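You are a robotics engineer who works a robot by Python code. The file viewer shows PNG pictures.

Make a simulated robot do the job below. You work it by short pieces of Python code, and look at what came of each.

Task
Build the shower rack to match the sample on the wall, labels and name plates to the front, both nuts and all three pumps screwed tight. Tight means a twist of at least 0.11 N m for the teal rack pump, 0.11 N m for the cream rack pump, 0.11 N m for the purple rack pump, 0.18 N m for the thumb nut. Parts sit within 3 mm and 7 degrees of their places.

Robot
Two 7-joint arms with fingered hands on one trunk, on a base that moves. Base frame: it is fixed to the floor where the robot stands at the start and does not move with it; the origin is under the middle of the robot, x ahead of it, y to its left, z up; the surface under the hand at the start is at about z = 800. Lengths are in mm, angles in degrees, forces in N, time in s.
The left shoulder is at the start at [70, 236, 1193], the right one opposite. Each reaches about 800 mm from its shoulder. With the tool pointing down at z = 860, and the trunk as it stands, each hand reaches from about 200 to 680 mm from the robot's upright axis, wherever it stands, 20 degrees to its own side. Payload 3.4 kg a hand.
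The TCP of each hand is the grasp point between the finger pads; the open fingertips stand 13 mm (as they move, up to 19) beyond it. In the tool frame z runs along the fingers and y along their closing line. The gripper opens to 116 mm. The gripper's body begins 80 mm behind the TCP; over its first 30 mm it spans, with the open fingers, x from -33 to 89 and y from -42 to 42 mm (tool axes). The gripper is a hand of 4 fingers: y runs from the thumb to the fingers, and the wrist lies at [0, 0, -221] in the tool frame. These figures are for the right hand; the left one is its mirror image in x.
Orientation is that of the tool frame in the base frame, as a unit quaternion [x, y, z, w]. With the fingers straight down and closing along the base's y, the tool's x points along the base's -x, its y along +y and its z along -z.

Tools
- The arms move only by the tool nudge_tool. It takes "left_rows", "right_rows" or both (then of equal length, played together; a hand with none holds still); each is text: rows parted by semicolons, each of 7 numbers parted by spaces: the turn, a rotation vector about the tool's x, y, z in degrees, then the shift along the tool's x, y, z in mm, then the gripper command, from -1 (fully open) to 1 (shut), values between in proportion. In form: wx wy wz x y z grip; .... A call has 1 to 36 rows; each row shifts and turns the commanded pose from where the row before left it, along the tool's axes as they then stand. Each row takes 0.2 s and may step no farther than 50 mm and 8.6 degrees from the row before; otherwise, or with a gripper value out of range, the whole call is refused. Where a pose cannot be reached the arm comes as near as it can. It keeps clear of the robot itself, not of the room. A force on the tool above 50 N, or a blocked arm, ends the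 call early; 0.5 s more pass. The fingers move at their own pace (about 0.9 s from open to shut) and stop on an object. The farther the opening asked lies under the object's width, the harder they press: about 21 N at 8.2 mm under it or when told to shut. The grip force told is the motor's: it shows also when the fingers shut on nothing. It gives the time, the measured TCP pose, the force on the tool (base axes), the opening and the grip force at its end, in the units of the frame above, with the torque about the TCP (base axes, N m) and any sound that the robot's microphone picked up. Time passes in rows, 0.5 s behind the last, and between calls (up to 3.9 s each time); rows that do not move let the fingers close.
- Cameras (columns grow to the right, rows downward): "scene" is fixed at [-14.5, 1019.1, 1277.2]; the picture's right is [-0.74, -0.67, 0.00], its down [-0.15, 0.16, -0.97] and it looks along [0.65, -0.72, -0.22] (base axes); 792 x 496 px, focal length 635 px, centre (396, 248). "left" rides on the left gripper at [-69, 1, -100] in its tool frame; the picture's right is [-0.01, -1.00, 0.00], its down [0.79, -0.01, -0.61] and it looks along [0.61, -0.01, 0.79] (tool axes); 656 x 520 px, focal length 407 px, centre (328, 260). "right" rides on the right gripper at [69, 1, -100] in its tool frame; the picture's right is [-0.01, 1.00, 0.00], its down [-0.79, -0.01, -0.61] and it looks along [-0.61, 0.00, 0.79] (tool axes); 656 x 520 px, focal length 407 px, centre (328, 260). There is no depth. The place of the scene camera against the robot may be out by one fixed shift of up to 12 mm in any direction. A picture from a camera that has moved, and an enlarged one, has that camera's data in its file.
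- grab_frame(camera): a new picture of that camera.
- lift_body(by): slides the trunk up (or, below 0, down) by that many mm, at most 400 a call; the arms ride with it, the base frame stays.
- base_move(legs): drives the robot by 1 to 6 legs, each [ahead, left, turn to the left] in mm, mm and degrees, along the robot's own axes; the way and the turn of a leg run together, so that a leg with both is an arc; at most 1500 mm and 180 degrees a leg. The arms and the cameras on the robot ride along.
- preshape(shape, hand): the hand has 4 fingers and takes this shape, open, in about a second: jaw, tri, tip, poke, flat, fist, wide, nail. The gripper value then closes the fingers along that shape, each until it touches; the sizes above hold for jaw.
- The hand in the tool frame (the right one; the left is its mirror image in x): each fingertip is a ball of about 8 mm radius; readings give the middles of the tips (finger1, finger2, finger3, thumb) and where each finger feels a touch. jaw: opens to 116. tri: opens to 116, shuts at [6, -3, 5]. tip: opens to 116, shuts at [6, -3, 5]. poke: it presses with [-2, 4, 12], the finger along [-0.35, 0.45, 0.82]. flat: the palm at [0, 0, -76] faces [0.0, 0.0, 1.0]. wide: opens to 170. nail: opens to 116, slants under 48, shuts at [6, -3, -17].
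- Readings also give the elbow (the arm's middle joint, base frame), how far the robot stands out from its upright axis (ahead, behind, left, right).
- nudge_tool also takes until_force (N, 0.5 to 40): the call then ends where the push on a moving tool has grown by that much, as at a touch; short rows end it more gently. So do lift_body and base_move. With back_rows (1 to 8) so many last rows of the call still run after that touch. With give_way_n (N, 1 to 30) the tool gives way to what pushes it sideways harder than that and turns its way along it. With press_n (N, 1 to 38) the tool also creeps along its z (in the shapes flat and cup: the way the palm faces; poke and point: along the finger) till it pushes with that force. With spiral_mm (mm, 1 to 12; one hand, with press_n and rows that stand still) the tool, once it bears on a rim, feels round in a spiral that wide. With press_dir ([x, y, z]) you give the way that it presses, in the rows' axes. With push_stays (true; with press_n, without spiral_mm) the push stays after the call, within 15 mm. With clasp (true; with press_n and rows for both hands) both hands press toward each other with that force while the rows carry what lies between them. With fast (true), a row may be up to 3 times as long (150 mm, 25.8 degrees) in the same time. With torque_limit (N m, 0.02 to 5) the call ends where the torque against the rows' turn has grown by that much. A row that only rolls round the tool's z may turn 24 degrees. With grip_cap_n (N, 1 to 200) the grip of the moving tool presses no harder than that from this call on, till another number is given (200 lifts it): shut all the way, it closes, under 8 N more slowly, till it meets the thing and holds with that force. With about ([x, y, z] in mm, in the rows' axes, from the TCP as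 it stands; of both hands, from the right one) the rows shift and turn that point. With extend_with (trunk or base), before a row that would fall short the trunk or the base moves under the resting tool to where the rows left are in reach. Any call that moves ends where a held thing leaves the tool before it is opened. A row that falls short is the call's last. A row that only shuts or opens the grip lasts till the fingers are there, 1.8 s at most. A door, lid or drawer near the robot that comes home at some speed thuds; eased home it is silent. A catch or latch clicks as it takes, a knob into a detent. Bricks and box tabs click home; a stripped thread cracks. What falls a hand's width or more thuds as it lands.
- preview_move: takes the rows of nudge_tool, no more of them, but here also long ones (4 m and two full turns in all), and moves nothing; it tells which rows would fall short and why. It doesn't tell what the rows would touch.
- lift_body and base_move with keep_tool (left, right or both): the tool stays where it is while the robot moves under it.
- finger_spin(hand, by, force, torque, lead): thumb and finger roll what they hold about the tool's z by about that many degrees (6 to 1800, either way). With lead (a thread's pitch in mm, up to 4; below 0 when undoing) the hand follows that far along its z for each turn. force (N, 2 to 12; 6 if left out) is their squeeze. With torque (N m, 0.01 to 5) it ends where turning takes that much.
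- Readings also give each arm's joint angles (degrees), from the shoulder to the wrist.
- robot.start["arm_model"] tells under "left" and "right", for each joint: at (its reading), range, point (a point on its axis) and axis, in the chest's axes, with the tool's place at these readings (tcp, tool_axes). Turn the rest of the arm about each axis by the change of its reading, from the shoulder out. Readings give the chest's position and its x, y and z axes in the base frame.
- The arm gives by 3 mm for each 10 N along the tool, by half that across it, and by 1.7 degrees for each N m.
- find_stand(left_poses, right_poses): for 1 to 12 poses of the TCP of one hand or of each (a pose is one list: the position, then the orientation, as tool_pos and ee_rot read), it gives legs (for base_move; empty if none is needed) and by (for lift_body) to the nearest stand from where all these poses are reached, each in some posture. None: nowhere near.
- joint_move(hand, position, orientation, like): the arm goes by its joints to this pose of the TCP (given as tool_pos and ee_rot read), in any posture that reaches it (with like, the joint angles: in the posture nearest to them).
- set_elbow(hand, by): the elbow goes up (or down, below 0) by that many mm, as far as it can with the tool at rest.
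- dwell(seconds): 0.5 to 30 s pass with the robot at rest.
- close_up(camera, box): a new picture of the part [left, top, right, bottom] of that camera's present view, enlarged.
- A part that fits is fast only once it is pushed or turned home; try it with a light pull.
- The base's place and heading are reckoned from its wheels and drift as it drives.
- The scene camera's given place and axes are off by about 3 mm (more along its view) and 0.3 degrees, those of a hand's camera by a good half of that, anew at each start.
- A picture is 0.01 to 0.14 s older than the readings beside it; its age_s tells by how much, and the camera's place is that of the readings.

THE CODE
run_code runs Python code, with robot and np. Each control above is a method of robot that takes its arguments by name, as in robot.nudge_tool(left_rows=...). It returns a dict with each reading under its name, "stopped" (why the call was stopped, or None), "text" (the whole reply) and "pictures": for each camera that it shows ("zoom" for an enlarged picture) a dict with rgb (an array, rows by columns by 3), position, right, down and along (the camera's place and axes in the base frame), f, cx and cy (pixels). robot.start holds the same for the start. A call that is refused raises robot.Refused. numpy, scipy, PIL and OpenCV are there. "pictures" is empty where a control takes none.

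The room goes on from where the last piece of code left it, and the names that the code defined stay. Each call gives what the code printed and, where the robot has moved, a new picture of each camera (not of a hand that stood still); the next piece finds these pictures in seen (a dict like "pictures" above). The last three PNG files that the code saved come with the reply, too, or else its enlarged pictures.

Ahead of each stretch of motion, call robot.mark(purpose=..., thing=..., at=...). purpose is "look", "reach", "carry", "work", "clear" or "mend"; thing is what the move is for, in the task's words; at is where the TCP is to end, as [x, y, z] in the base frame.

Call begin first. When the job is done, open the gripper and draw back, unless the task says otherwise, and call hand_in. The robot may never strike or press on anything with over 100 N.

Request:
begin()

```text
The code runs in /workdir/runs/start0.
t: 0.0
left_tool_pos: [389.4, 272.5, 1141.2]
left_ee_rot: [-0.001, 1.0, 0.0, 0.0]
left_force: [0.5, -0.2, -0.5]
left_moment: [0.02, -0.01, -0.03]
left_grip_width: 116.1
left_finger_force: 0.1
left_shape: jaw
left_fingertips: [[-18.8, 65.8, 5.6], [19.6, 65.9, 4.9], [18.9, -65.9, 5.0], [-19.9, -66.2, 4.6]]
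left_joint angles: [-12.4, 128.1, 30.8, 114.7, -50.6, 86.4, -51.8]
left_elbow: [133.9, 442.3, 1363.4]
right_tool_pos: [410.4, -28.1, 1079.1]
right_ee_rot: [-0.001, 1.0, -0.001, -0.001]
right_force: [-0.5, 0.2, -0.1]
right_moment: [0.0, -0.03, -0.02]
right_grip_width: 115.8
right_finger_force: 0.1
right_shape: jaw
right_fingertips: [[19.1, 66.1, 5.1], [-19.2, 66.7, 4.8], [-18.8, -66.4, 5.7], [19.3, -66.2, 4.8]]
right_joint angles: [84.7, 18.8, -65.1, 101.4, 89.5, -113.6, -8.7]
right_elbow: [337.2, -297.8, 1179.0]
trunk travel left (down, up): [-700.0, 240.0]
robot x, y, heading: [-1.7, 2.2, 0.4]
stands out: [485.0, 263.0, 521.0, 364.0]
chest position: [4.3, 0.6, 1192.7]
chest axes: [[1.0, 0.0, -0.0025], [0.0, 1.0, -0.0009], [0.0025, 0.0009, 1.0]]
at 0 s; pictures: scene, right, left
```

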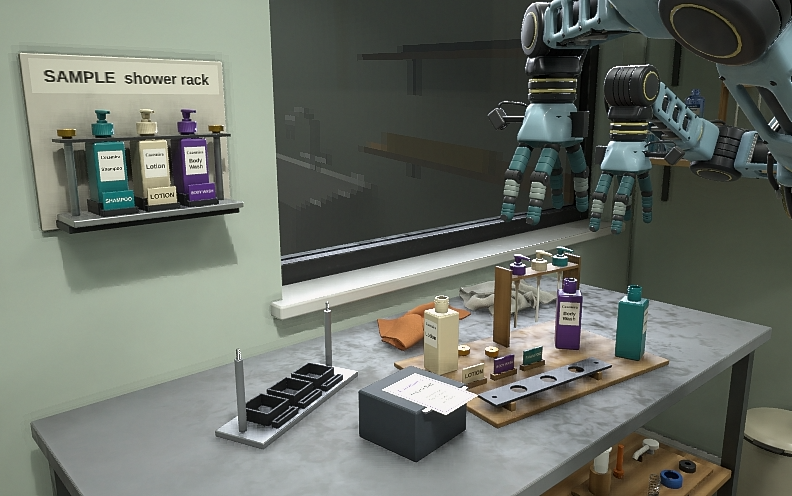

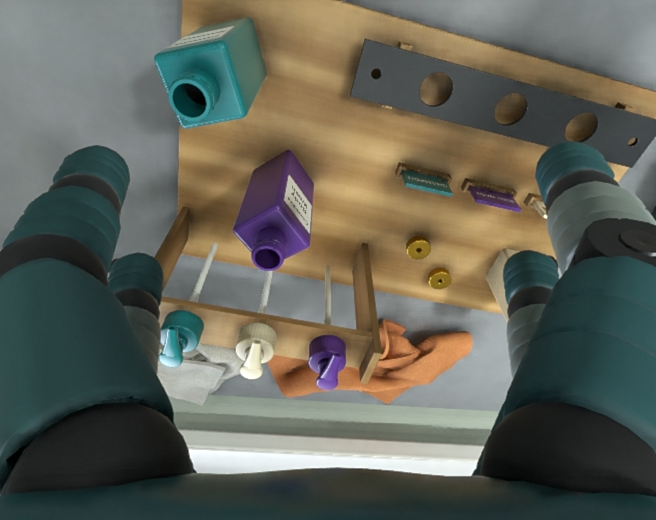

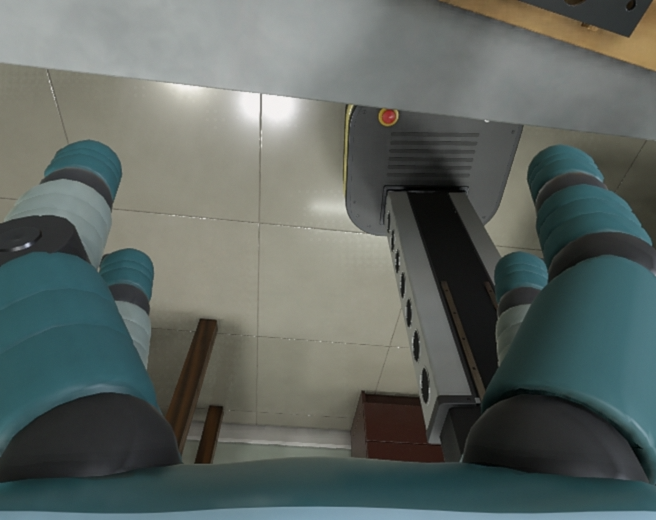

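```python
import json, os
from PIL import Image
print(robot.start.keys())
print(json.dumps(robot.start['arm_model'], default=str))
for k,v in robot.start['pictures'].items():
    print(k, {a:b for a,b in v.items() if a!='rgb'})
Z={}
def zoom(cam, box, name):
    r=robot.close_up(camera=cam, box=box)
    p=r['pictures']['zoom']
    Z[name]=p
    Image.fromarray(p['rgb']).save(name+'.png')
    print(name, p['rgb'].shape, {a:b for a,b in p.items() if a!='rgb'})
    return p
zoom('scene',[20,50,260,250],'sample')
zoom('scene',[200,290,380,460],'base')
zoom('scene',[410,230,680,440],'tray')
```

```text
dict_keys(['stopped', 'text', 't', 'left_tool_pos', 'left_ee_rot', 'left_force', 'left_moment', 'left_grip_width', 'left_finger_force', 'left_shape', 'left_fingertips', 'left_joint angles', 'left_elbow', 'right_tool_pos', 'right_ee_rot', 'right_force', 'right_moment', 'right_grip_width', 'right_finger_force', 'right_shape', 'right_fingertips', 'right_joint angles', 'right_elbow', 'trunk travel left (down, up)', 'robot x, y, heading', 'stands out', 'chest position', 'chest axes', 'pictures', 'arm_model'])
{"left": {"at": [-12.4, 128.13, 30.83, 114.66, -50.55, 86.39, -51.82], "range": [[-66.0, 170.0], [-23.0, 147.0], [-147.0, 147.0], [2.0, 144.0], [-164.0, 164.0], [-115.0, 115.0], [-172.0, 172.0]], "point": [[67.0, 168.1, 0.4], [67.0, 235.0, 0.5], [77.8, 299.5, 50.0], [129.4, 440.9, 171.7], [220.2, 397.8, 184.2], [382.4, 270.8, 171.8], [382.6, 270.8, 116.8]], "axis": [[0.0, -1.0, -0.0009], [0.9772, 0.0002, -0.2124], [-0.1311, -0.7861, -0.6041], [0.3574, 0.5309, -0.7684], [-0.7857, 0.6157, 0.06], [0.617, 0.787, 0.0038], [-0.0047, -0.0011, 1.0]], "slides": [false, false, false, false, false, false, false], "tcp": [383.4, 271.0, -49.6], "tool_axes": [[-1.0, -0.0015, -0.0047], [-0.0015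, 1.0, 0.0011], [0.0047, 0.0011, -1.0]]}, "right": {"at": [84.75, 18.85, -65.14, 101.45, 89.45, -113.64, -8.66], "range": [[-66.0, 170.0], [-23.0, 147.0], [-147.0, 147.0], [2.0, 144.0], [-164.0, 164.0], [-115.0, 115.0], [-172.0, 172.0]], "point": [[67.0, -170.2, 0.1], [67.0, -237.1, 0.0], [144.4, -263.6, -6.9], [334.3, -300.9, -11.8], [375.9, -217.1, 27.1], [403.9, -30.3, 110.1], [404.1, -30.2, 55.1]], "axis": [[0.0, -1.0, -0.0009], [-0.0891, 0.0009, -0.996], [0.9426, -0.3229, -0.0846], [-0.0544, -0.3986, 0.9155], [0.1358, 0.9054, 0.4023], [0.9887, -0.15, 0.0038], [0.004, 0.0008, -1.0]], "slides": [false, false, false, false, false, false, false], "tcp": [404.8, -30.1, -111.3], "tool_axes": [[-1.0, -0.0006, -0.004], [-0.0006, 1.0, 0.0008], [0.004, 0.0008, -1.0]]}}
scene {'position': array([ -14.5, 1019.1, 1277.2]), 'right': array([-0.7412, -0.6713,  0.    ]), 'down': array([-0.1493,  0.1648, -0.975 ]), 'along': array([ 0.6545, -0.7226, -0.2224]), 'f': 635.3, 'cx': 396.0, 'cy': 248.0, 'age_s': 0.057}
right {'position': array([ 341.4,  -28.7, 1180.6]), 'right': array([ 0.0099,  1.    , -0.001 ]), 'down': array([ 0.7949, -0.0073,  0.6066]), 'along': array([ 0.6066, -0.0069, -0.7949]), 'f': 406.6, 'cx': 328.0, 'cy': 260.0, 'age_s': 0.026}
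left {'position': array([ 457.3,  273.1, 1241.7]), 'right': array([ 1.070e-02, -9.999e-01,  2.000e-04]), 'down': array([-0.795 , -0.0085,  0.6065]), 'along': array([-0.6065, -0.0066, -0.7951]), 'f': 406.6, 'cx': 328.0, 'cy': 260.0, 'age_s': 0.051}
sample (496, 792, 3) {'position': array([ -14.5, 1019.1, 1277.2]), 'right': array([-0.7412, -0.6713,  0.    ]), 'down': array([-0.1493,  0.1648, -0.975 ]), 'along': array([ 0.6545, -0.7226, -0.2224]), 'f': 1575.5, 'cx': 982.1, 'cy': 491.0, 'age_s': 0.057}
base (496, 792, 3) {'position': array([ -14.5, 1019.1, 1277.2]), 'right': array([-0.7412, -0.6713,  0.    ]), 'down': array([-0.1493,  0.1648, -0.975 ]), 'along': array([ 0.6545, -0.7226, -0.2224]), 'f': 1853.5, 'cx': 705.3, 'cy': -122.5, 'age_s': 0.057}
tray (496, 792, 3) {'position': array([ -14.5, 1019.1, 1277.2]), 'right': array([-0.7412, -0.6713,  0.    ]), 'down': array([-0.1493,  0.1648, -0.975 ]), 'along': array([ 0.6545, -0.7226, -0.2224]), 'f': 1500.5, 'cx': 44.1, 'cy': 42.5, 'age_s': 0.057}
at 0 s; pictures: sample.png, base.png, tray.png
```

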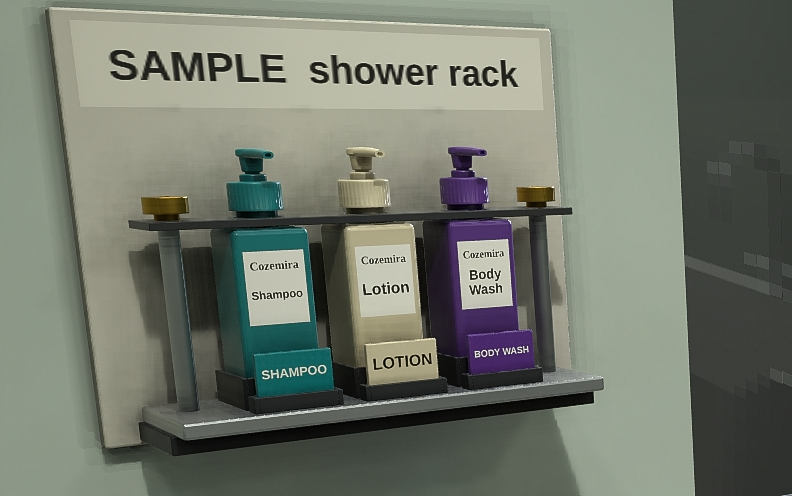

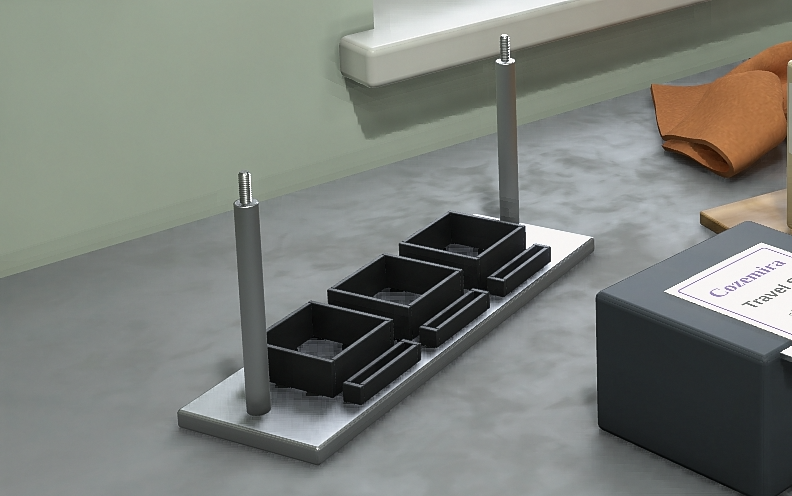

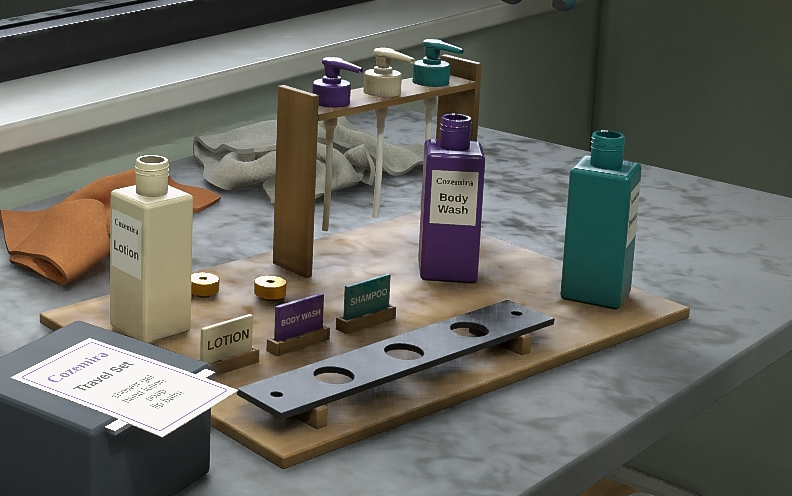

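```python
zoom('scene',[45,100,177,183],'s_top1')
zoom('scene',[110,100,242,183],'s_top2')
zoom('scene',[45,160,250,240],'s_bot')
```

```text
s_top1 (496, 792, 3) {'position': array([ -14.5, 1019.1, 1277.2]), 'right': array([-0.7412, -0.6713,  0.    ]), 'down': array([-0.1493,  0.1648, -0.975 ]), 'along': array([ 0.6545, -0.7226, -0.2224]), 'f': 3796.4, 'cx': 2099.1, 'cy': 884.4, 'age_s': 0.057}
s_top2 (496, 792, 3) {'position': array([ -14.5, 1019.1, 1277.2]), 'right': array([-0.7412, -0.6713,  0.    ]), 'down': array([-0.1493,  0.1648, -0.975 ]), 'along': array([ 0.6545, -0.7226, -0.2224]), 'f': 3796.4, 'cx': 1710.7, 'cy': 884.4, 'age_s': 0.057}
s_bot (496, 792, 3) {'position': array([ -14.5, 1019.1, 1277.2]), 'right': array([-0.7412, -0.6713,  0.    ]), 'down': array([-0.1493,  0.1648, -0.975 ]), 'along': array([ 0.6545, -0.7226, -0.2224]), 'f': 2454.4, 'cx': 1356.1, 'cy': 433.4, 'age_s': 0.057}
at 0 s; pictures: s_top1.png, s_top2.png, s_bot.png
```

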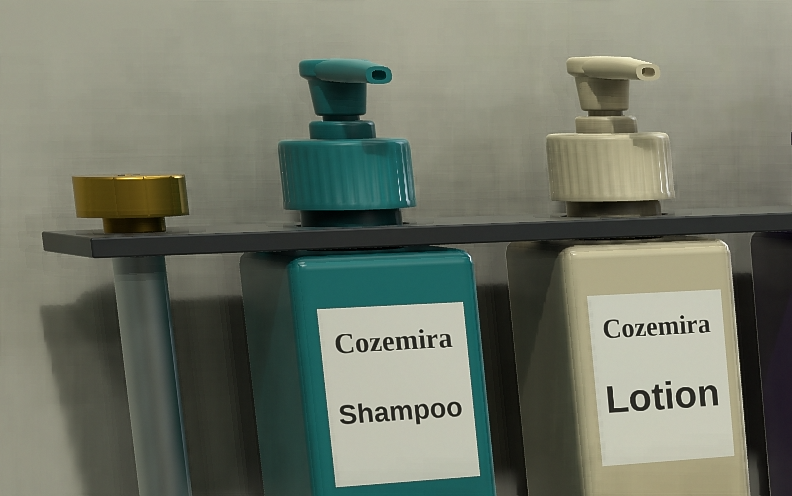

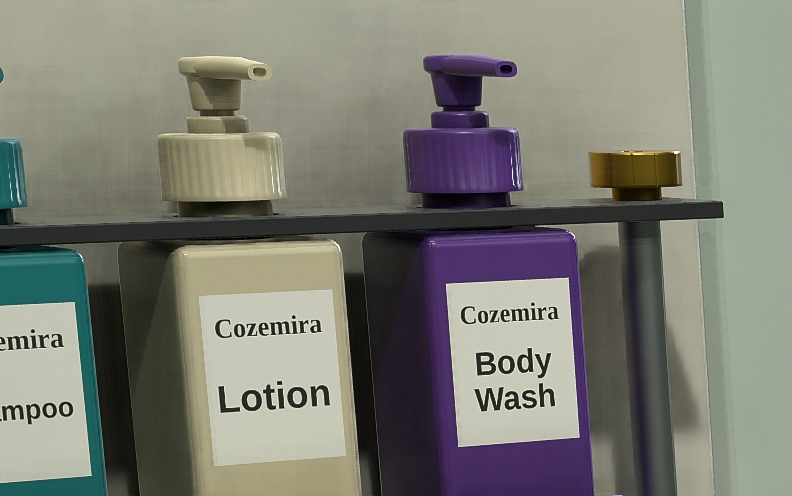

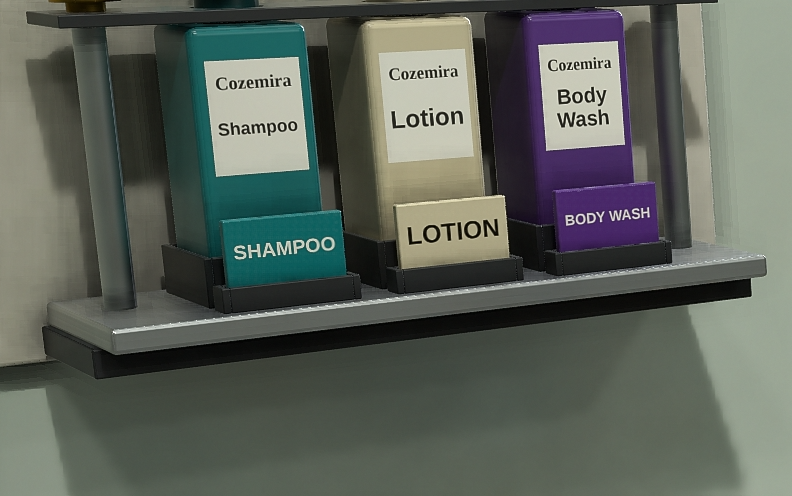

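```python
zoom('scene',[485,240,617,323],'t_pump')
zoom('scene',[420,325,552,408],'t_plates')
zoom('scene',[545,270,677,370],'t_bott')
```

```text
t_pump (496, 792, 3) {'position': array([ -14.5, 1019.1, 1277.2]), 'right': array([-0.7412, -0.6713,  0.    ]), 'down': array([-0.1493,  0.1648, -0.975 ]), 'along': array([ 0.6545, -0.7226, -0.2224]), 'f': 3796.4, 'cx': -530.3, 'cy': 47.8, 'age_s': 0.057}
t_plates (496, 792, 3) {'position': array([ -14.5, 1019.1, 1277.2]), 'right': array([-0.7412, -0.6713,  0.    ]), 'down': array([-0.1493,  0.1648, -0.975 ]), 'along': array([ 0.6545, -0.7226, -0.2224]), 'f': 3796.4, 'cx': -141.8, 'cy': -460.1, 'age_s': 0.057}
t_bott (496, 792, 3) {'position': array([ -14.5, 1019.1, 1277.2]), 'right': array([-0.7412, -0.6713,  0.    ]), 'down': array([-0.1493,  0.1648, -0.975 ]), 'along': array([ 0.6545, -0.7226, -0.2224]), 'f': 3151.0, 'cx': -670.4, 'cy': -109.1, 'age_s': 0.057}
at 0 s; pictures: t_pump.png, t_plates.png, t_bott.png
```

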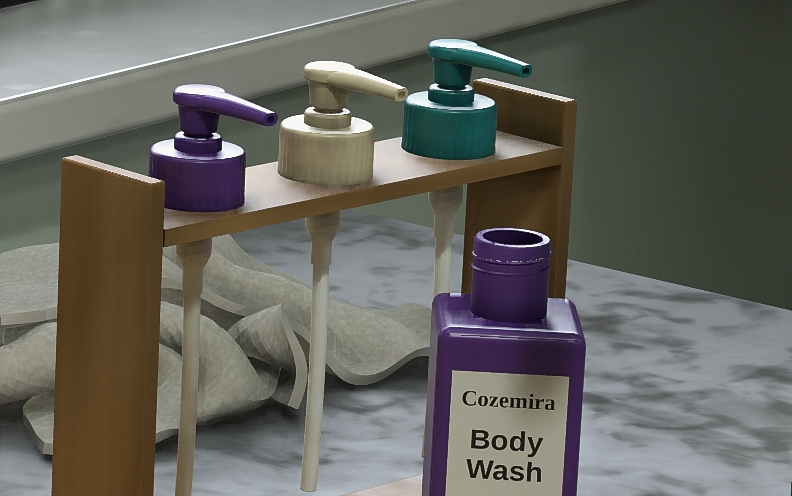

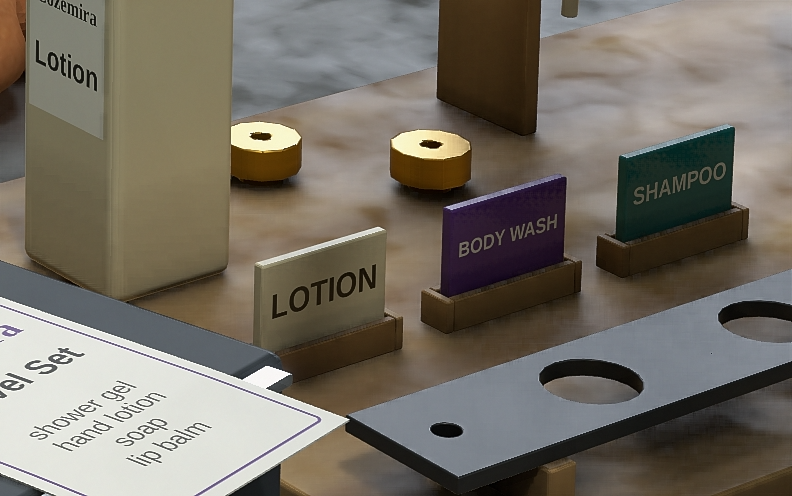

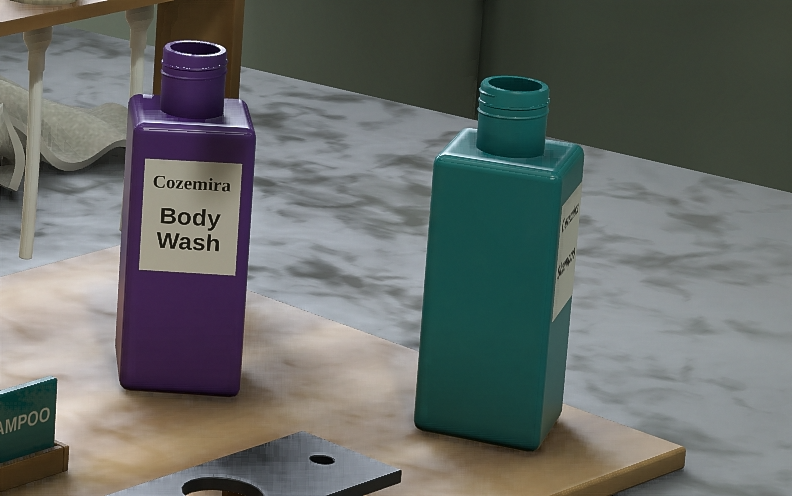

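```python
zoom('right',[130,0,370,190],'r_teal')
zoom('right',[140,210,400,416],'r_pumps')
zoom('right',[340,20,656,300],'r_bar')
```

```text
r_teal (520, 656, 3) {'position': array([ 341.4,  -28.7, 1180.6]), 'right': array([ 0.0099,  1.    , -0.001 ]), 'down': array([ 0.7949, -0.0073,  0.6066]), 'along': array([ 0.6066, -0.0069, -0.7949]), 'f': 1111.4, 'cx': 541.2, 'cy': 710.7, 'age_s': 0.026}
r_pumps (520, 656, 3) {'position': array([ 341.4,  -28.7, 1180.6]), 'right': array([ 0.0099,  1.    , -0.001 ]), 'down': array([ 0.7949, -0.0073,  0.6066]), 'along': array([ 0.6066, -0.0069, -0.7949]), 'f': 1025.9, 'cx': 474.3, 'cy': 126.3, 'age_s': 0.026}
r_bar (520, 656, 3) {'position': array([ 341.4,  -28.7, 1180.6]), 'right': array([ 0.0099,  1.    , -0.001 ]), 'down': array([ 0.7949, -0.0073,  0.6066]), 'along': array([ 0.6066, -0.0069, -0.7949]), 'f': 755.1, 'cx': 46.9, 'cy': 445.7, 'age_s': 0.026}
at 0 s; pictures: r_teal.png, r_pumps.png, r_bar.png
```

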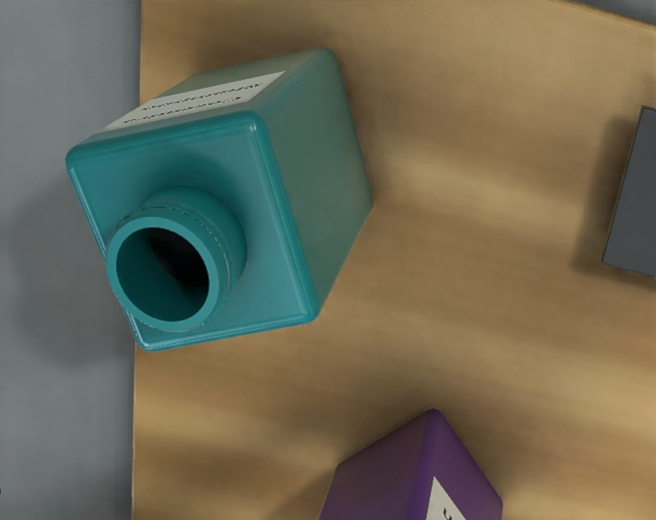

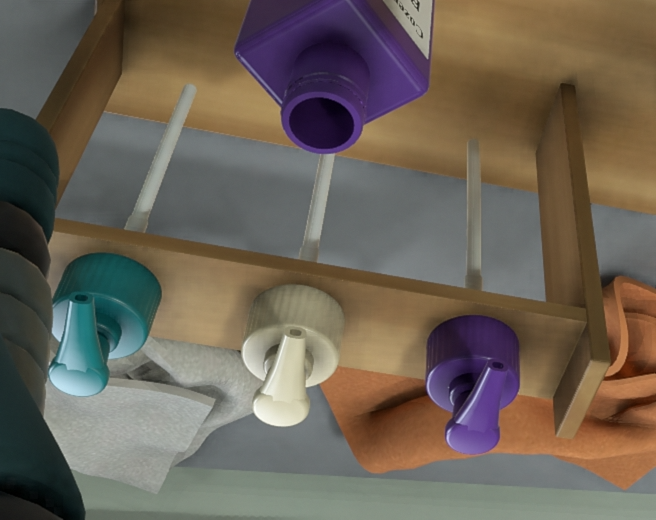

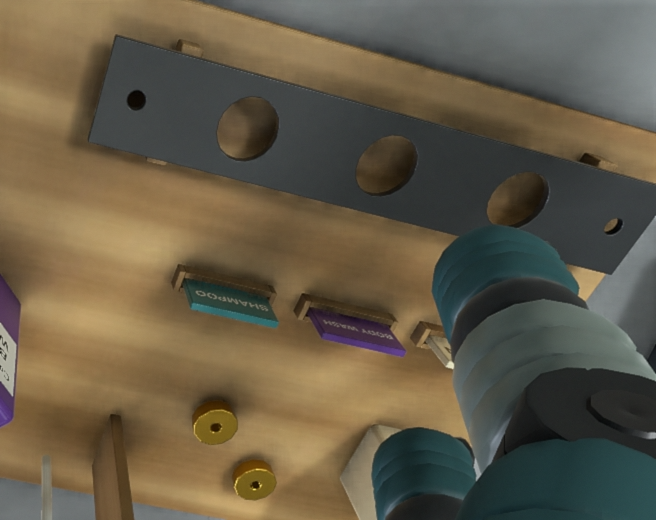

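```python
np.set_printoptions(precision=1, suppress=True, linewidth=160)
def ray(p,u,v):
    d=p['along']+p['right']*(u-p['cx'])/p['f']+p['down']*(v-p['cy'])/p['f']
    return np.array(p['position'],float), d/np.linalg.norm(d)
def tri(*obs):
    A=np.zeros((3,3));b=np.zeros(3);rs=[]
    for p,u,v in obs:
        o,d=ray(p,u,v);M=np.eye(3)-np.outer(d,d);A+=M;b+=M@o;rs.append((o,M))
    x=np.linalg.solve(A,b)
    return x,[round(float(np.linalg.norm(M@(x-o))),1) for o,M in rs]
def onz(p,u,v,z):
    o,d=ray(p,u,v);return o+d*(z-o[2])/d[2]
def proj(p,x):
    d=np.array(x,float)-p['position'];w=d@p['along']
    return np.array([p['cx']+p['f']*(d@p['right'])/w,p['cy']+p['f']*(d@p['down'])/w])
S0=robot.start['pictures']['scene'];R0=robot.start['pictures']['right'];L0=robot.start['pictures']['left']
print('teal neck',tri((Z['t_bott'],514,84),(Z['r_teal'],162,273)))
print('purple neck',tri((Z['t_bott'],195,49),(Z['r_pumps'],322,123)))
print('nutA',tri((Z['t_plates'],431,144),(Z['r_bar'],216,428)))
print('nutB',tri((Z['t_plates'],260,136),(Z['r_bar'],255,486)))
print('bar hole L',tri((Z['t_plates'],446,430),(Z['r_bar'],613,226)))
print('bar hole R',tri((Z['t_bott'],322,459),(Z['r_bar'],136,100)))
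print('bar big L',tri((Z['t_plates'],591,382),(Z['r_bar'],518,199)))
print('bar big M',tri((Z['tray'],403,351),(Z['r_bar'],387,165)))
print('bar big R',tri((Z['tray'],469,329),(Z['r_bar'],248,128)))
print('shampoo top R',tri((Z['t_plates'],733,125),(Z['r_bar'],191,309)))
print('shampoo top L',tri((Z['t_plates'],622,156),(Z['r_bar'],278,326)))
print('body top R',tri((Z['t_plates'],563,175),(Z['r_bar'],322,337)))
print('body top L',tri((Z['t_plates'],446,207),(Z['r_bar'],405,354)))
print('purple nozzle',tri((Z['t_pump'],271,119),(Z['r_pumps'],498,366)))
print('cream nozzle',tri((Z['t_pump'],401,94),(Z['r_pumps'],295,333)))
print('teal nozzle',tri((Z['t_pump'],527,70),(Z['r_pumps'],81,298)))
print('cream tube',tri((Z['t_pump'],308,489),(Z['r_pumps'],330,120)))
print('purple tube',tri((Z['tray'],325,231),(Z['r_pumps'],473,141)))
```

```text
teal neck (array([ 409.7, -105.6,  948.1]), [3.1, 3.1])
purple neck (array([522.4, -74.2, 945.8]), [2.8, 2.8])
nutA (array([602.8,  67.3, 825.6]), [2.1, 2.1])
nutB (array([647.5,  97.1, 825.2]), [1.9, 1.9])
bar hole L (array([481.6, 240.9, 830.8]), [2.5, 2.5])
bar hole R (array([423. ,   9.3, 832.3]), [2.5, 2.5])
bar big L (array([468.5, 190.8, 830.8]), [2.8, 2.8])
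bar big M (array([452.4, 125.3, 831.4]), [3.0, 3.0])
bar big R (array([435.5,  59.5, 831.8]), [2.9, 2.9])
shampoo top R (array([513.6,  39.8, 848.3]), [1.5, 1.5])
shampoo top L (array([524.5,  84.3, 848. ]), [2.4, 2.4])
body top R (array([530.7, 107.5, 847.6]), [2.0, 2.0])
body top L (array([541.4, 151.9, 847.9]), [2.6, 2.6])
purple nozzle (array([583.6, -23.9, 984. ]), [2.4, 2.4])
cream nozzle (array([569.3, -82.4, 983.9]), [2.7, 2.7])
teal nozzle (array([ 553.7, -140. ,  984.5]), [2.8, 2.8])
cream tube (array([601.1, -91.7, 838.4]), [2.0, 2.0])
purple tube (array([614.2, -31.8, 837.9]), [2.7, 2.7])
at 0 s; pictures: none, as the robot has not moved
```

```python
from scipy.spatial.transform import Rotation as Rot
from PIL import ImageDraw
import cv2
p=zoom('scene',[490,160,670,260],'tips')
st=robot.start
im=Image.fromarray(p['rgb']);dr=ImageDraw.Draw(im)
for h in ['left','right']:
    Rm=Rot.from_quat(st[h+'_ee_rot']).as_matrix()
    for t in st[h+'_fingertips']:
        x=np.array(st[h+'_tool_pos'])+Rm@np.array(t)
        uv=proj(p,x); r=8*p['f']/((x-p['position'])@p['along'])
        print(h,x,uv,r)
        dr.ellipse([uv[0]-r,uv[1]-r,uv[0]+r,uv[1]+r],outline='red')
im.save('tips_o.png')
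zoom('scene',[345,355,490,470],'box')
```

```text
tips (496, 792, 3) {'position': array([ -14.5, 1019.1, 1277.2]), 'right': array([-0.7, -0.7,  0. ]), 'down': array([-0.1,  0.2, -1. ]), 'along': array([ 0.7, -0.7, -0.2]), 'f': 2795.2, 'cx': -413.6, 'cy': 415.2, 'age_s': 0.057}
left [ 408.1  338.3 1135.6] [ 88.8 285.2] 27.952634572387467
left [ 369.7  338.4 1136.3] [207.9 299.1] 28.865726019100034
left [ 370.6  206.6 1136.2] [421.2 242. ] 25.68625090864089
left [ 409.4  206.3 1136.6] [308.2 227.6] 24.956207151426902
right [ 391.2   38.  1073.9] [567.7 349.3] 21.929728701510882
right [ 429.5   38.6 1074.1] [467.4 335.2] 21.414611919773993
right [ 429.3  -94.5 1073.5] [612.3 289.8] 19.607640207064097
right [ 391.2  -94.3 1074.5] [706.1 298.9] 20.0514679862527
box (496, 792, 3) {'position': array([ -14.5, 1019.1, 1277.2]), 'right': array([-0.7, -0.7,  0. ]), 'down': array([-0.1,  0.2, -1. ]), 'along': array([ 0.7, -0.7, -0.2]), 'f': 2740.0, 'cx': 303.3, 'cy': -461.5, 'age_s': 0.057}
at 0 s; pictures: tips.png, tips_o.png, box.png
```

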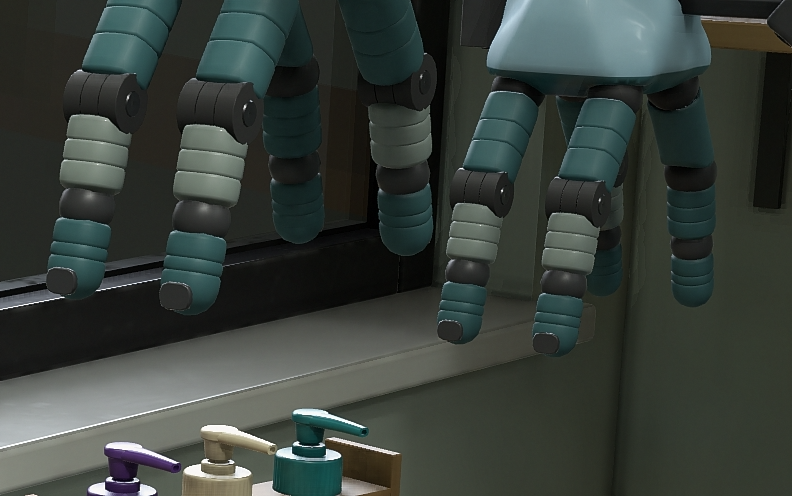

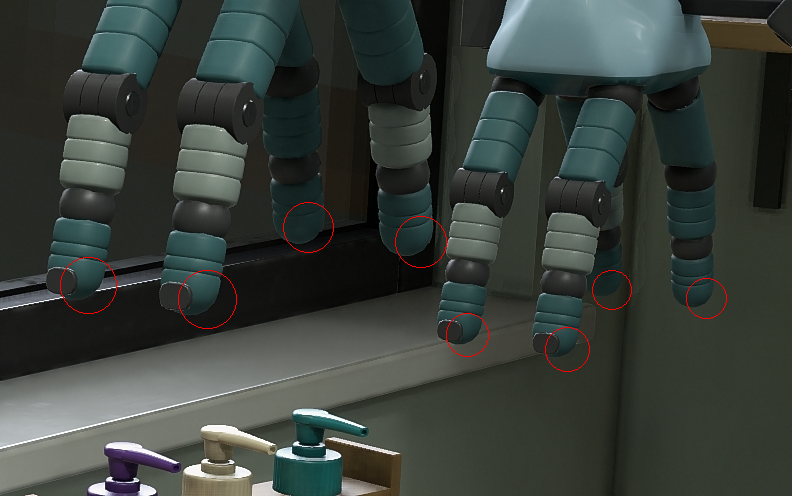

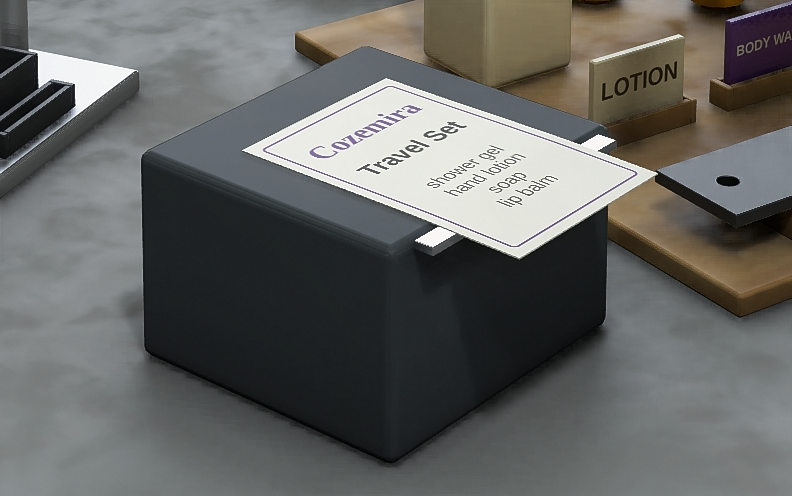

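```python
from scipy.optimize import least_squares
tipuv=[(76,272),(191,288),(405,231),(298,219),(555,336),(461,323),(602,277),(692,287)]
tipX=[]
for h in ['left','right']:
    Rm=Rot.from_quat(st[h+'_ee_rot']).as_matrix()
    for t in st[h+'_fingertips']: tipX.append(np.array(st[h+'_tool_pos'])+Rm@np.array(t))
pairs=[(('t_bott',514,84),('r_teal',162,273)),(('t_bott',195,49),('r_pumps',322,123)),(('t_plates',431,144),('r_bar',216,428)),(('t_plates',260,136),('r_bar',255,486)),(('t_plates',446,430),('r_bar',613,226)),(('t_bott',322,459),('r_bar',136,100)),(('t_plates',591,382),('r_bar',518,199)),(('tray',403,351),('r_bar',387,165)),(('tray',469,329),('r_bar',248,128)),(('t_pump',271,119),('r_pumps',498,366)),(('t_pump',401,94),('r_pumps',295,333)),(('t_pump',527,70),('r_pumps',81,298))]
def adj(p,x):
    q=dict(p);Rm=Rot.from_rotvec(np.radians(x[3:6])).as_matrix()
    q['position']=np.array(p['position'])+x[:3]
    for k in ['right','down','along']: q[k]=Rm@p[k]
    return q
def res(x):
    r=[]
    q=adj(Z['tips'],x)
    for X,uv in zip(tipX,tipuv): r+=list((proj(q,X)-uv)/3)
    for a,b in pairs:
        o1,d1=ray(adj(Z[a[0]],x),a[1],a[2]);o2,d2=ray(adj(Z[b[0]],x[6:]),b[1],b[2])
        n=np.cross(d1,d2);n/=np.linalg.norm(n);r.append((o1-o2)@n/0.5)
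    r+=list(x[:3]/7)+list(x[3:6]/0.25)+list(x[6:9]/1.5)+list(x[9:12]/0.15)
    return r
s=least_squares(res,np.zeros(12));SC=s.x[:6];print(np.round(s.x,2).tolist(),np.round(s.fun,1))
def sc(n): return adj(Z[n],SC)
for a,b in pairs: print(a,tri((sc(a[0]),a[1],a[2]),(Z[b[0]],b[1],b[2])))
for z in [800]:
    print('base corners bottom',[onz(sc('base'),u,v,z) for u,v in [(179,427),(319,465),(594,251)]])
    print('box',[onz(sc('box'),u,v,z) for u,v in [(145,350),(390,463),(606,322)]])
    print('tray',[onz(sc('tray'),u,v,z) for u,v in [(283,468),(690,317),(41,324)]])
for z in [808,810]:
    print('base corners top',[onz(sc('base'),u,v,z) for u,v in [(178,411),(319,449),(594,238)]])
    print('posts',[onz(sc('base'),u,v,z) for u,v in [(258,409),(509,222)]])
```

```text
[-9.16, 4.64, -0.83, 0.2, -0.22, 0.06, 1.63, 0.68, -1.14, -0.02, 0.09, -0.04] [-0.   0.7  0.7 -0.3  0.5 -0.2 -1.  -0.7  0.1  0.4 -1.6  0.3 -0.2  0.5  0.7  0.   0.4 -0.3 -0.7 -0.7 -0.4 -0.9  0.5  1.2  0.8 -0.2  0.5  0.1 -1.3  0.7 -0.1
  0.8 -0.9  0.2  1.1  0.5 -0.8 -0.1  0.6 -0.3]
('t_bott', 514, 84) (array([ 408.9, -108. ,  942.6]), [0.7, 0.7])
('t_bott', 195, 49) (array([521.7, -75.1, 942.3]), [0.1, 0.1])
('t_plates', 431, 144) (array([602.8,  67.5, 821.9]), [0.2, 0.2])
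('t_plates', 260, 136) (array([647.7,  97.4, 821.7]), [0.3, 0.3])
('t_plates', 446, 430) (array([480.7, 242.3, 827. ]), [0.1, 0.1])
('t_bott', 322, 459) (array([422. ,   9.1, 826.9]), [0.2, 0.2])
('t_plates', 591, 382) (array([467.5, 192. , 826.8]), [0.4, 0.4])
('tray', 403, 351) (array([451.3, 126.2, 827. ]), [0.6, 0.6])
('tray', 469, 329) (array([434.5,  59.9, 826.9]), [0.6, 0.6])
('t_pump', 271, 119) (array([582.3, -24.3, 981.8]), [0.2, 0.2])
('t_pump', 401, 94) (array([568. , -82.9, 981.5]), [0.1, 0.1])
('t_pump', 527, 70) (array([ 552.7, -141.1,  981.6]), [0.0, 0.0])
base corners bottom [array([745.3, 574.9, 800. ]), array([662.8, 549.6, 800. ]), array([740.3, 287.4, 800. ])]
box [array([587.8, 433.9, 800. ]), array([480.3, 431.5, 800. ]), array([482. , 314.2, 800. ])]
tray [array([450. , 279.7, 800. ]), array([ 343.6, -134.3,  800. ]), array([717.2, 214.8, 800. ])]
base corners top [array([746.7, 574. , 808. ]), array([663.3, 548.8, 808. ]), array([741.1, 286.4, 808. ])]
posts [array([718.2, 545.9, 808. ]), array([798.5, 304.7, 808. ])]
base corners top [array([743.4, 575.9, 810. ]), array([660.4, 550.8, 810. ]), array([737.8, 289.6, 810. ])]
posts [array([715., 548., 810.]), array([794.9, 307.8, 810. ])]
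at 0 s; pictures: none, as the robot has not moved
```

```python
S0c=adj(S0,SC)
print('table edge L cam',[onz(L0,u,v,800) for u,v in [(0,62),(328,100),(656,138)]])
print('table corners scene',[onz(S0c,u,v,800) for u,v in [(32,424),(772,327),(520,485),(600,287)]])
print('robot base',[onz(L0,u,v,250) for u,v in [(347,105),(346,200),(360,232),(490,222),(521,126)]])
print('column',[onz(L0,u,v,250) for u,v in [(388,190),(467,190)]])
zoom('scene',[520,330,792,496],'under')
zoom('scene',[225,355,357,438],'pock')
zoom('scene',[222,295,354,378],'posts')
```

```text
table edge L cam [array([365. , 598.8, 800. ]), array([331.8, 271.7, 800. ]), array([294.8, -93.4, 800. ])]
table corners scene [array([988.5, 741.9, 800. ]), array([ 250.7, -484.8,  800. ]), array([347.3, 383.1, 800. ]), array([ 663.2, -531. ,  800. ])]
robot base [array([164.6, 224.7, 250. ]), array([-90.6, 217.5, 250. ]), array([-195.6,  172.7,  250. ]), array([-157.4, -197.5,  250. ]), array([ 119. , -203.8,  250. ])]
column [array([-58.7, 104.8, 250. ]), array([ -56.5, -109.4,  250. ])]
under (496, 792, 3) {'position': array([ -14.5, 1019.1, 1277.2]), 'right': array([-0.7, -0.7,  0. ]), 'down': array([-0.1,  0.2, -1. ]), 'along': array([ 0.7, -0.7, -0.2]), 'f': 1849.8, 'cx': -361.1, 'cy': -226.1, 'age_s': 0.057}
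pock (496, 792, 3) {'position': array([ -14.5, 1019.1, 1277.2]), 'right': array([-0.7, -0.7,  0. ]), 'down': array([-0.1,  0.2, -1. ]), 'along': array([ 0.7, -0.7, -0.2]), 'f': 3796.4, 'cx': 1023.5, 'cy': -639.4, 'age_s': 0.057}
posts (496, 792, 3) {'position': array([ -14.5, 1019.1, 1277.2]), 'right': array([-0.7, -0.7,  0. ]), 'down': array([-0.1,  0.2, -1. ]), 'along': array([ 0.7, -0.7, -0.2]), 'f': 3796.4, 'cx': 1041.4, 'cy': -280.9, 'age_s': 0.057}
at 0 s; pictures: under.png, pock.png, posts.png
```

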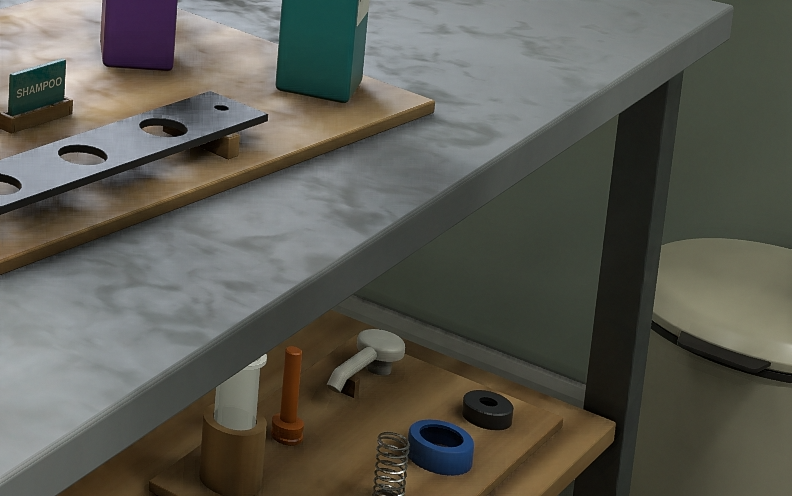

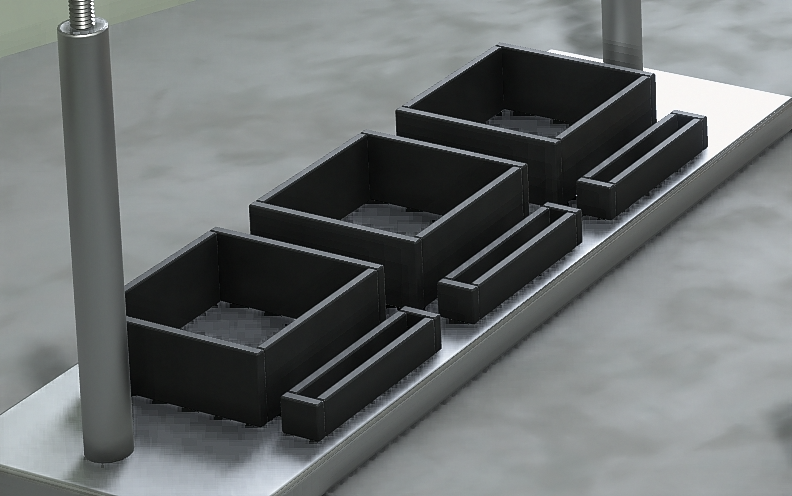

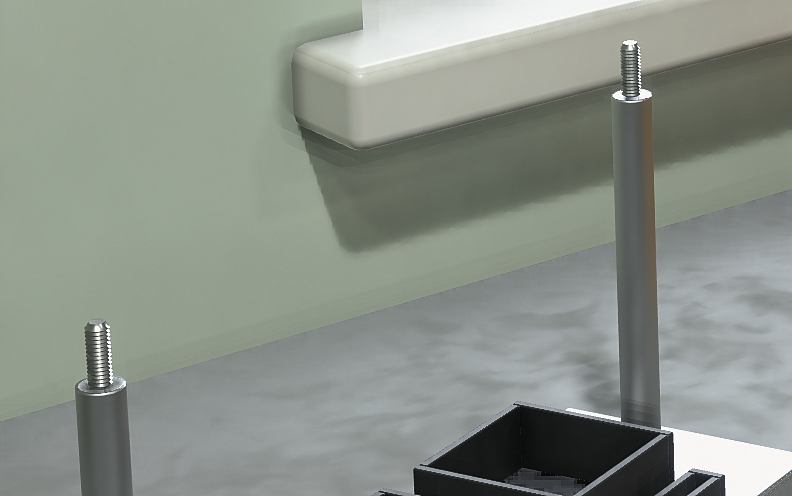

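```python
for x in [260,280,300]:
    o,d=ray(sc('under'),614,425);print('shelf corner',o+d*(x-o[0])/d[0])
# rack frame: u toward rack's right (seen from the front), v toward the back, w up
def rackX(P,u,v,w):
    a=np.radians(P['yaw']);ev=np.array([np.cos(a),np.sin(a),0]);eu=np.array([np.sin(a),-np.cos(a),0])
    return np.array([P['x'],P['y'],P['z']])+u*eu+v*ev+np.array([0,0,w])
names=['x','y','z','yaw','pa','pb','ph','sa','sv0','sv1','sh','H','Hs','bl','bv0','bv1','bt','pv']
x0=[750,432,808,16.5,27,27,20,27,-31,-42,12,112,128,137,40,-47,8,0]
def robs(P):
    L=[];pa,pb,ph=P['pa'],P['pb'],P['ph'];pv=P['pv']
    for c,pts in zip([-68,0,68],[[None,(215,227),(384,266),(262,351)],[(250,203),(365,131),(528,165),(419,240)],[(396,108),(499,43),(656,74),(559,141)]]):
        for (su,sv),uv in zip([(-1,1),(1,1),(1,-1),(-1,-1)],pts):
            if uv: L.append(('pock',(c+su*pa,pv+sv*pb,ph),uv))
    for c,pts in zip([-68,0,68],[[(281,396),(405,307),(440,315),(320,404)],[(438,283),(548,203),(582,209),(475,290)],[(577,181),(676,111),(708,116),(613,186)]]):
        for (su,v),uv in zip([(-1,P['sv0']),(1,P['sv0']),(1,P['sv1']),(-1,P['sv1'])],pts):
            L.append(('pock',(c+su*P['sa'],v,P['sh']),uv))
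    L+=[('pock',(-68-P['sa'],P['sv1'],0),(320,442)),('pock',(-68-pa,pv-pb,0),(263,428)),('pock',(-120,0,0),(108,453))]
    L+=[('posts',(-120,0,P['H']),(101,385)),('posts',(120,0,P['H']),(632,95)),('posts',(-120,0,P['Hs']),(97,322)),('posts',(120,0,P['Hs']),(630,42))]
    L+=[('base',(-P['bl'],P['bv0'],0),(177,411)),('base',(-P['bl'],P['bv1'],0),(319,450)),('base',(P['bl'],P['bv1'],0),(595,238)),('base',(-P['bl'],P['bv1'],-P['bt']),(319,465))]
    return L
def rr(x):
    P=dict(zip(names,x));r=[]
    for n,l,uv in robs(P): r+=list(proj(sc(n),rackX(P,*l))-uv)
    return r
s=least_squares(rr,x0);RK=dict(zip(names,s.x));print({k:round(v,1) for k,v in RK.items()});print(np.round(s.fun,1))
```

```text
shelf corner [ 260.  -320.4  524.7]
shelf corner [ 280.  -415.2  471.6]
shelf corner [ 300.  -510.   418.6]
{'x': np.float64(749.9), 'y': np.float64(431.6), 'z': np.float64(808.4), 'yaw': np.float64(16.4), 'pa': np.float64(26.0), 'pb': np.float64(27.2), 'ph': np.float64(20.5), 'sa': np.float64(26.2), 'sv0': np.float64(-33.3), 'sv1': np.float64(-44.4), 'sh': np.float64(10.3), 'H': np.float64(111.8), 'Hs': np.float64(128.0), 'bl': np.float64(137.7), 'bv0': np.float64(37.5), 'bv1': np.float64(-50.2), 'bt': np.float64(8.4), 'pv': np.float64(-0.2)}
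[-0.9 -0.5 -0.6  0.1 -1.2  1.6  0.9 -0.3 -0.5 -1.8 -0.5 -0.6 -0.3  1.2  1.3 -0.  -0.  -0.7 -0.  -0.3 -0.1  1.2  1.  -0.3 -0.3 -0.5  0.5  0.  -1.   1.1  0.8
 -1.4 -0.5 -0.5 -0.1  1.1 -0.7 -0.1  0.9 -0.6 -1.  -1.2  0.1  0.5 -1.   1.8  0.9  1.3  1.9  0.3  1.8 -0.9 -0.8  0.1 -0.1 -0.  -0.9 -0.4  0.2  0.6  0.2 -0.6
 -0.6 -0.7  0.8 -0.8  0.3 -0. ]
at 0 s; pictures: none, as the robot has not moved
```

```python
zoom('scene',[385,290,517,380],'cream')
zoom('right',[215,140,345,280],'r_purple')
zoom('right',[380,150,560,300],'r_plates')
```

```text
cream (496, 792, 3) {'position': array([ -14.5, 1019.1, 1277.2]), 'right': array([-0.7, -0.7,  0. ]), 'down': array([-0.1,  0.2, -1. ]), 'along': array([ 0.7, -0.7, -0.2]), 'f': 3501.1, 'cx': 92.9, 'cy': -231.5, 'age_s': 0.057}
r_purple (520, 656, 3) {'position': array([ 341.4,  -28.7, 1180.6]), 'right': array([ 0.,  1., -0.]), 'down': array([ 0.8, -0. ,  0.6]), 'along': array([ 0.6, -0. , -0.8]), 'f': 1510.2, 'cx': 506.3, 'cy': 445.7, 'age_s': 0.026}
r_plates (520, 656, 3) {'position': array([ 341.4,  -28.7, 1180.6]), 'right': array([ 0.,  1., -0.]), 'down': array([ 0.8, -0. ,  0.6]), 'along': array([ 0.6, -0. , -0.8]), 'f': 1409.6, 'cx': -164.3, 'cy': 381.3, 'age_s': 0.026}
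at 0 s; pictures: cream.png, r_purple.png, r_plates.png
```

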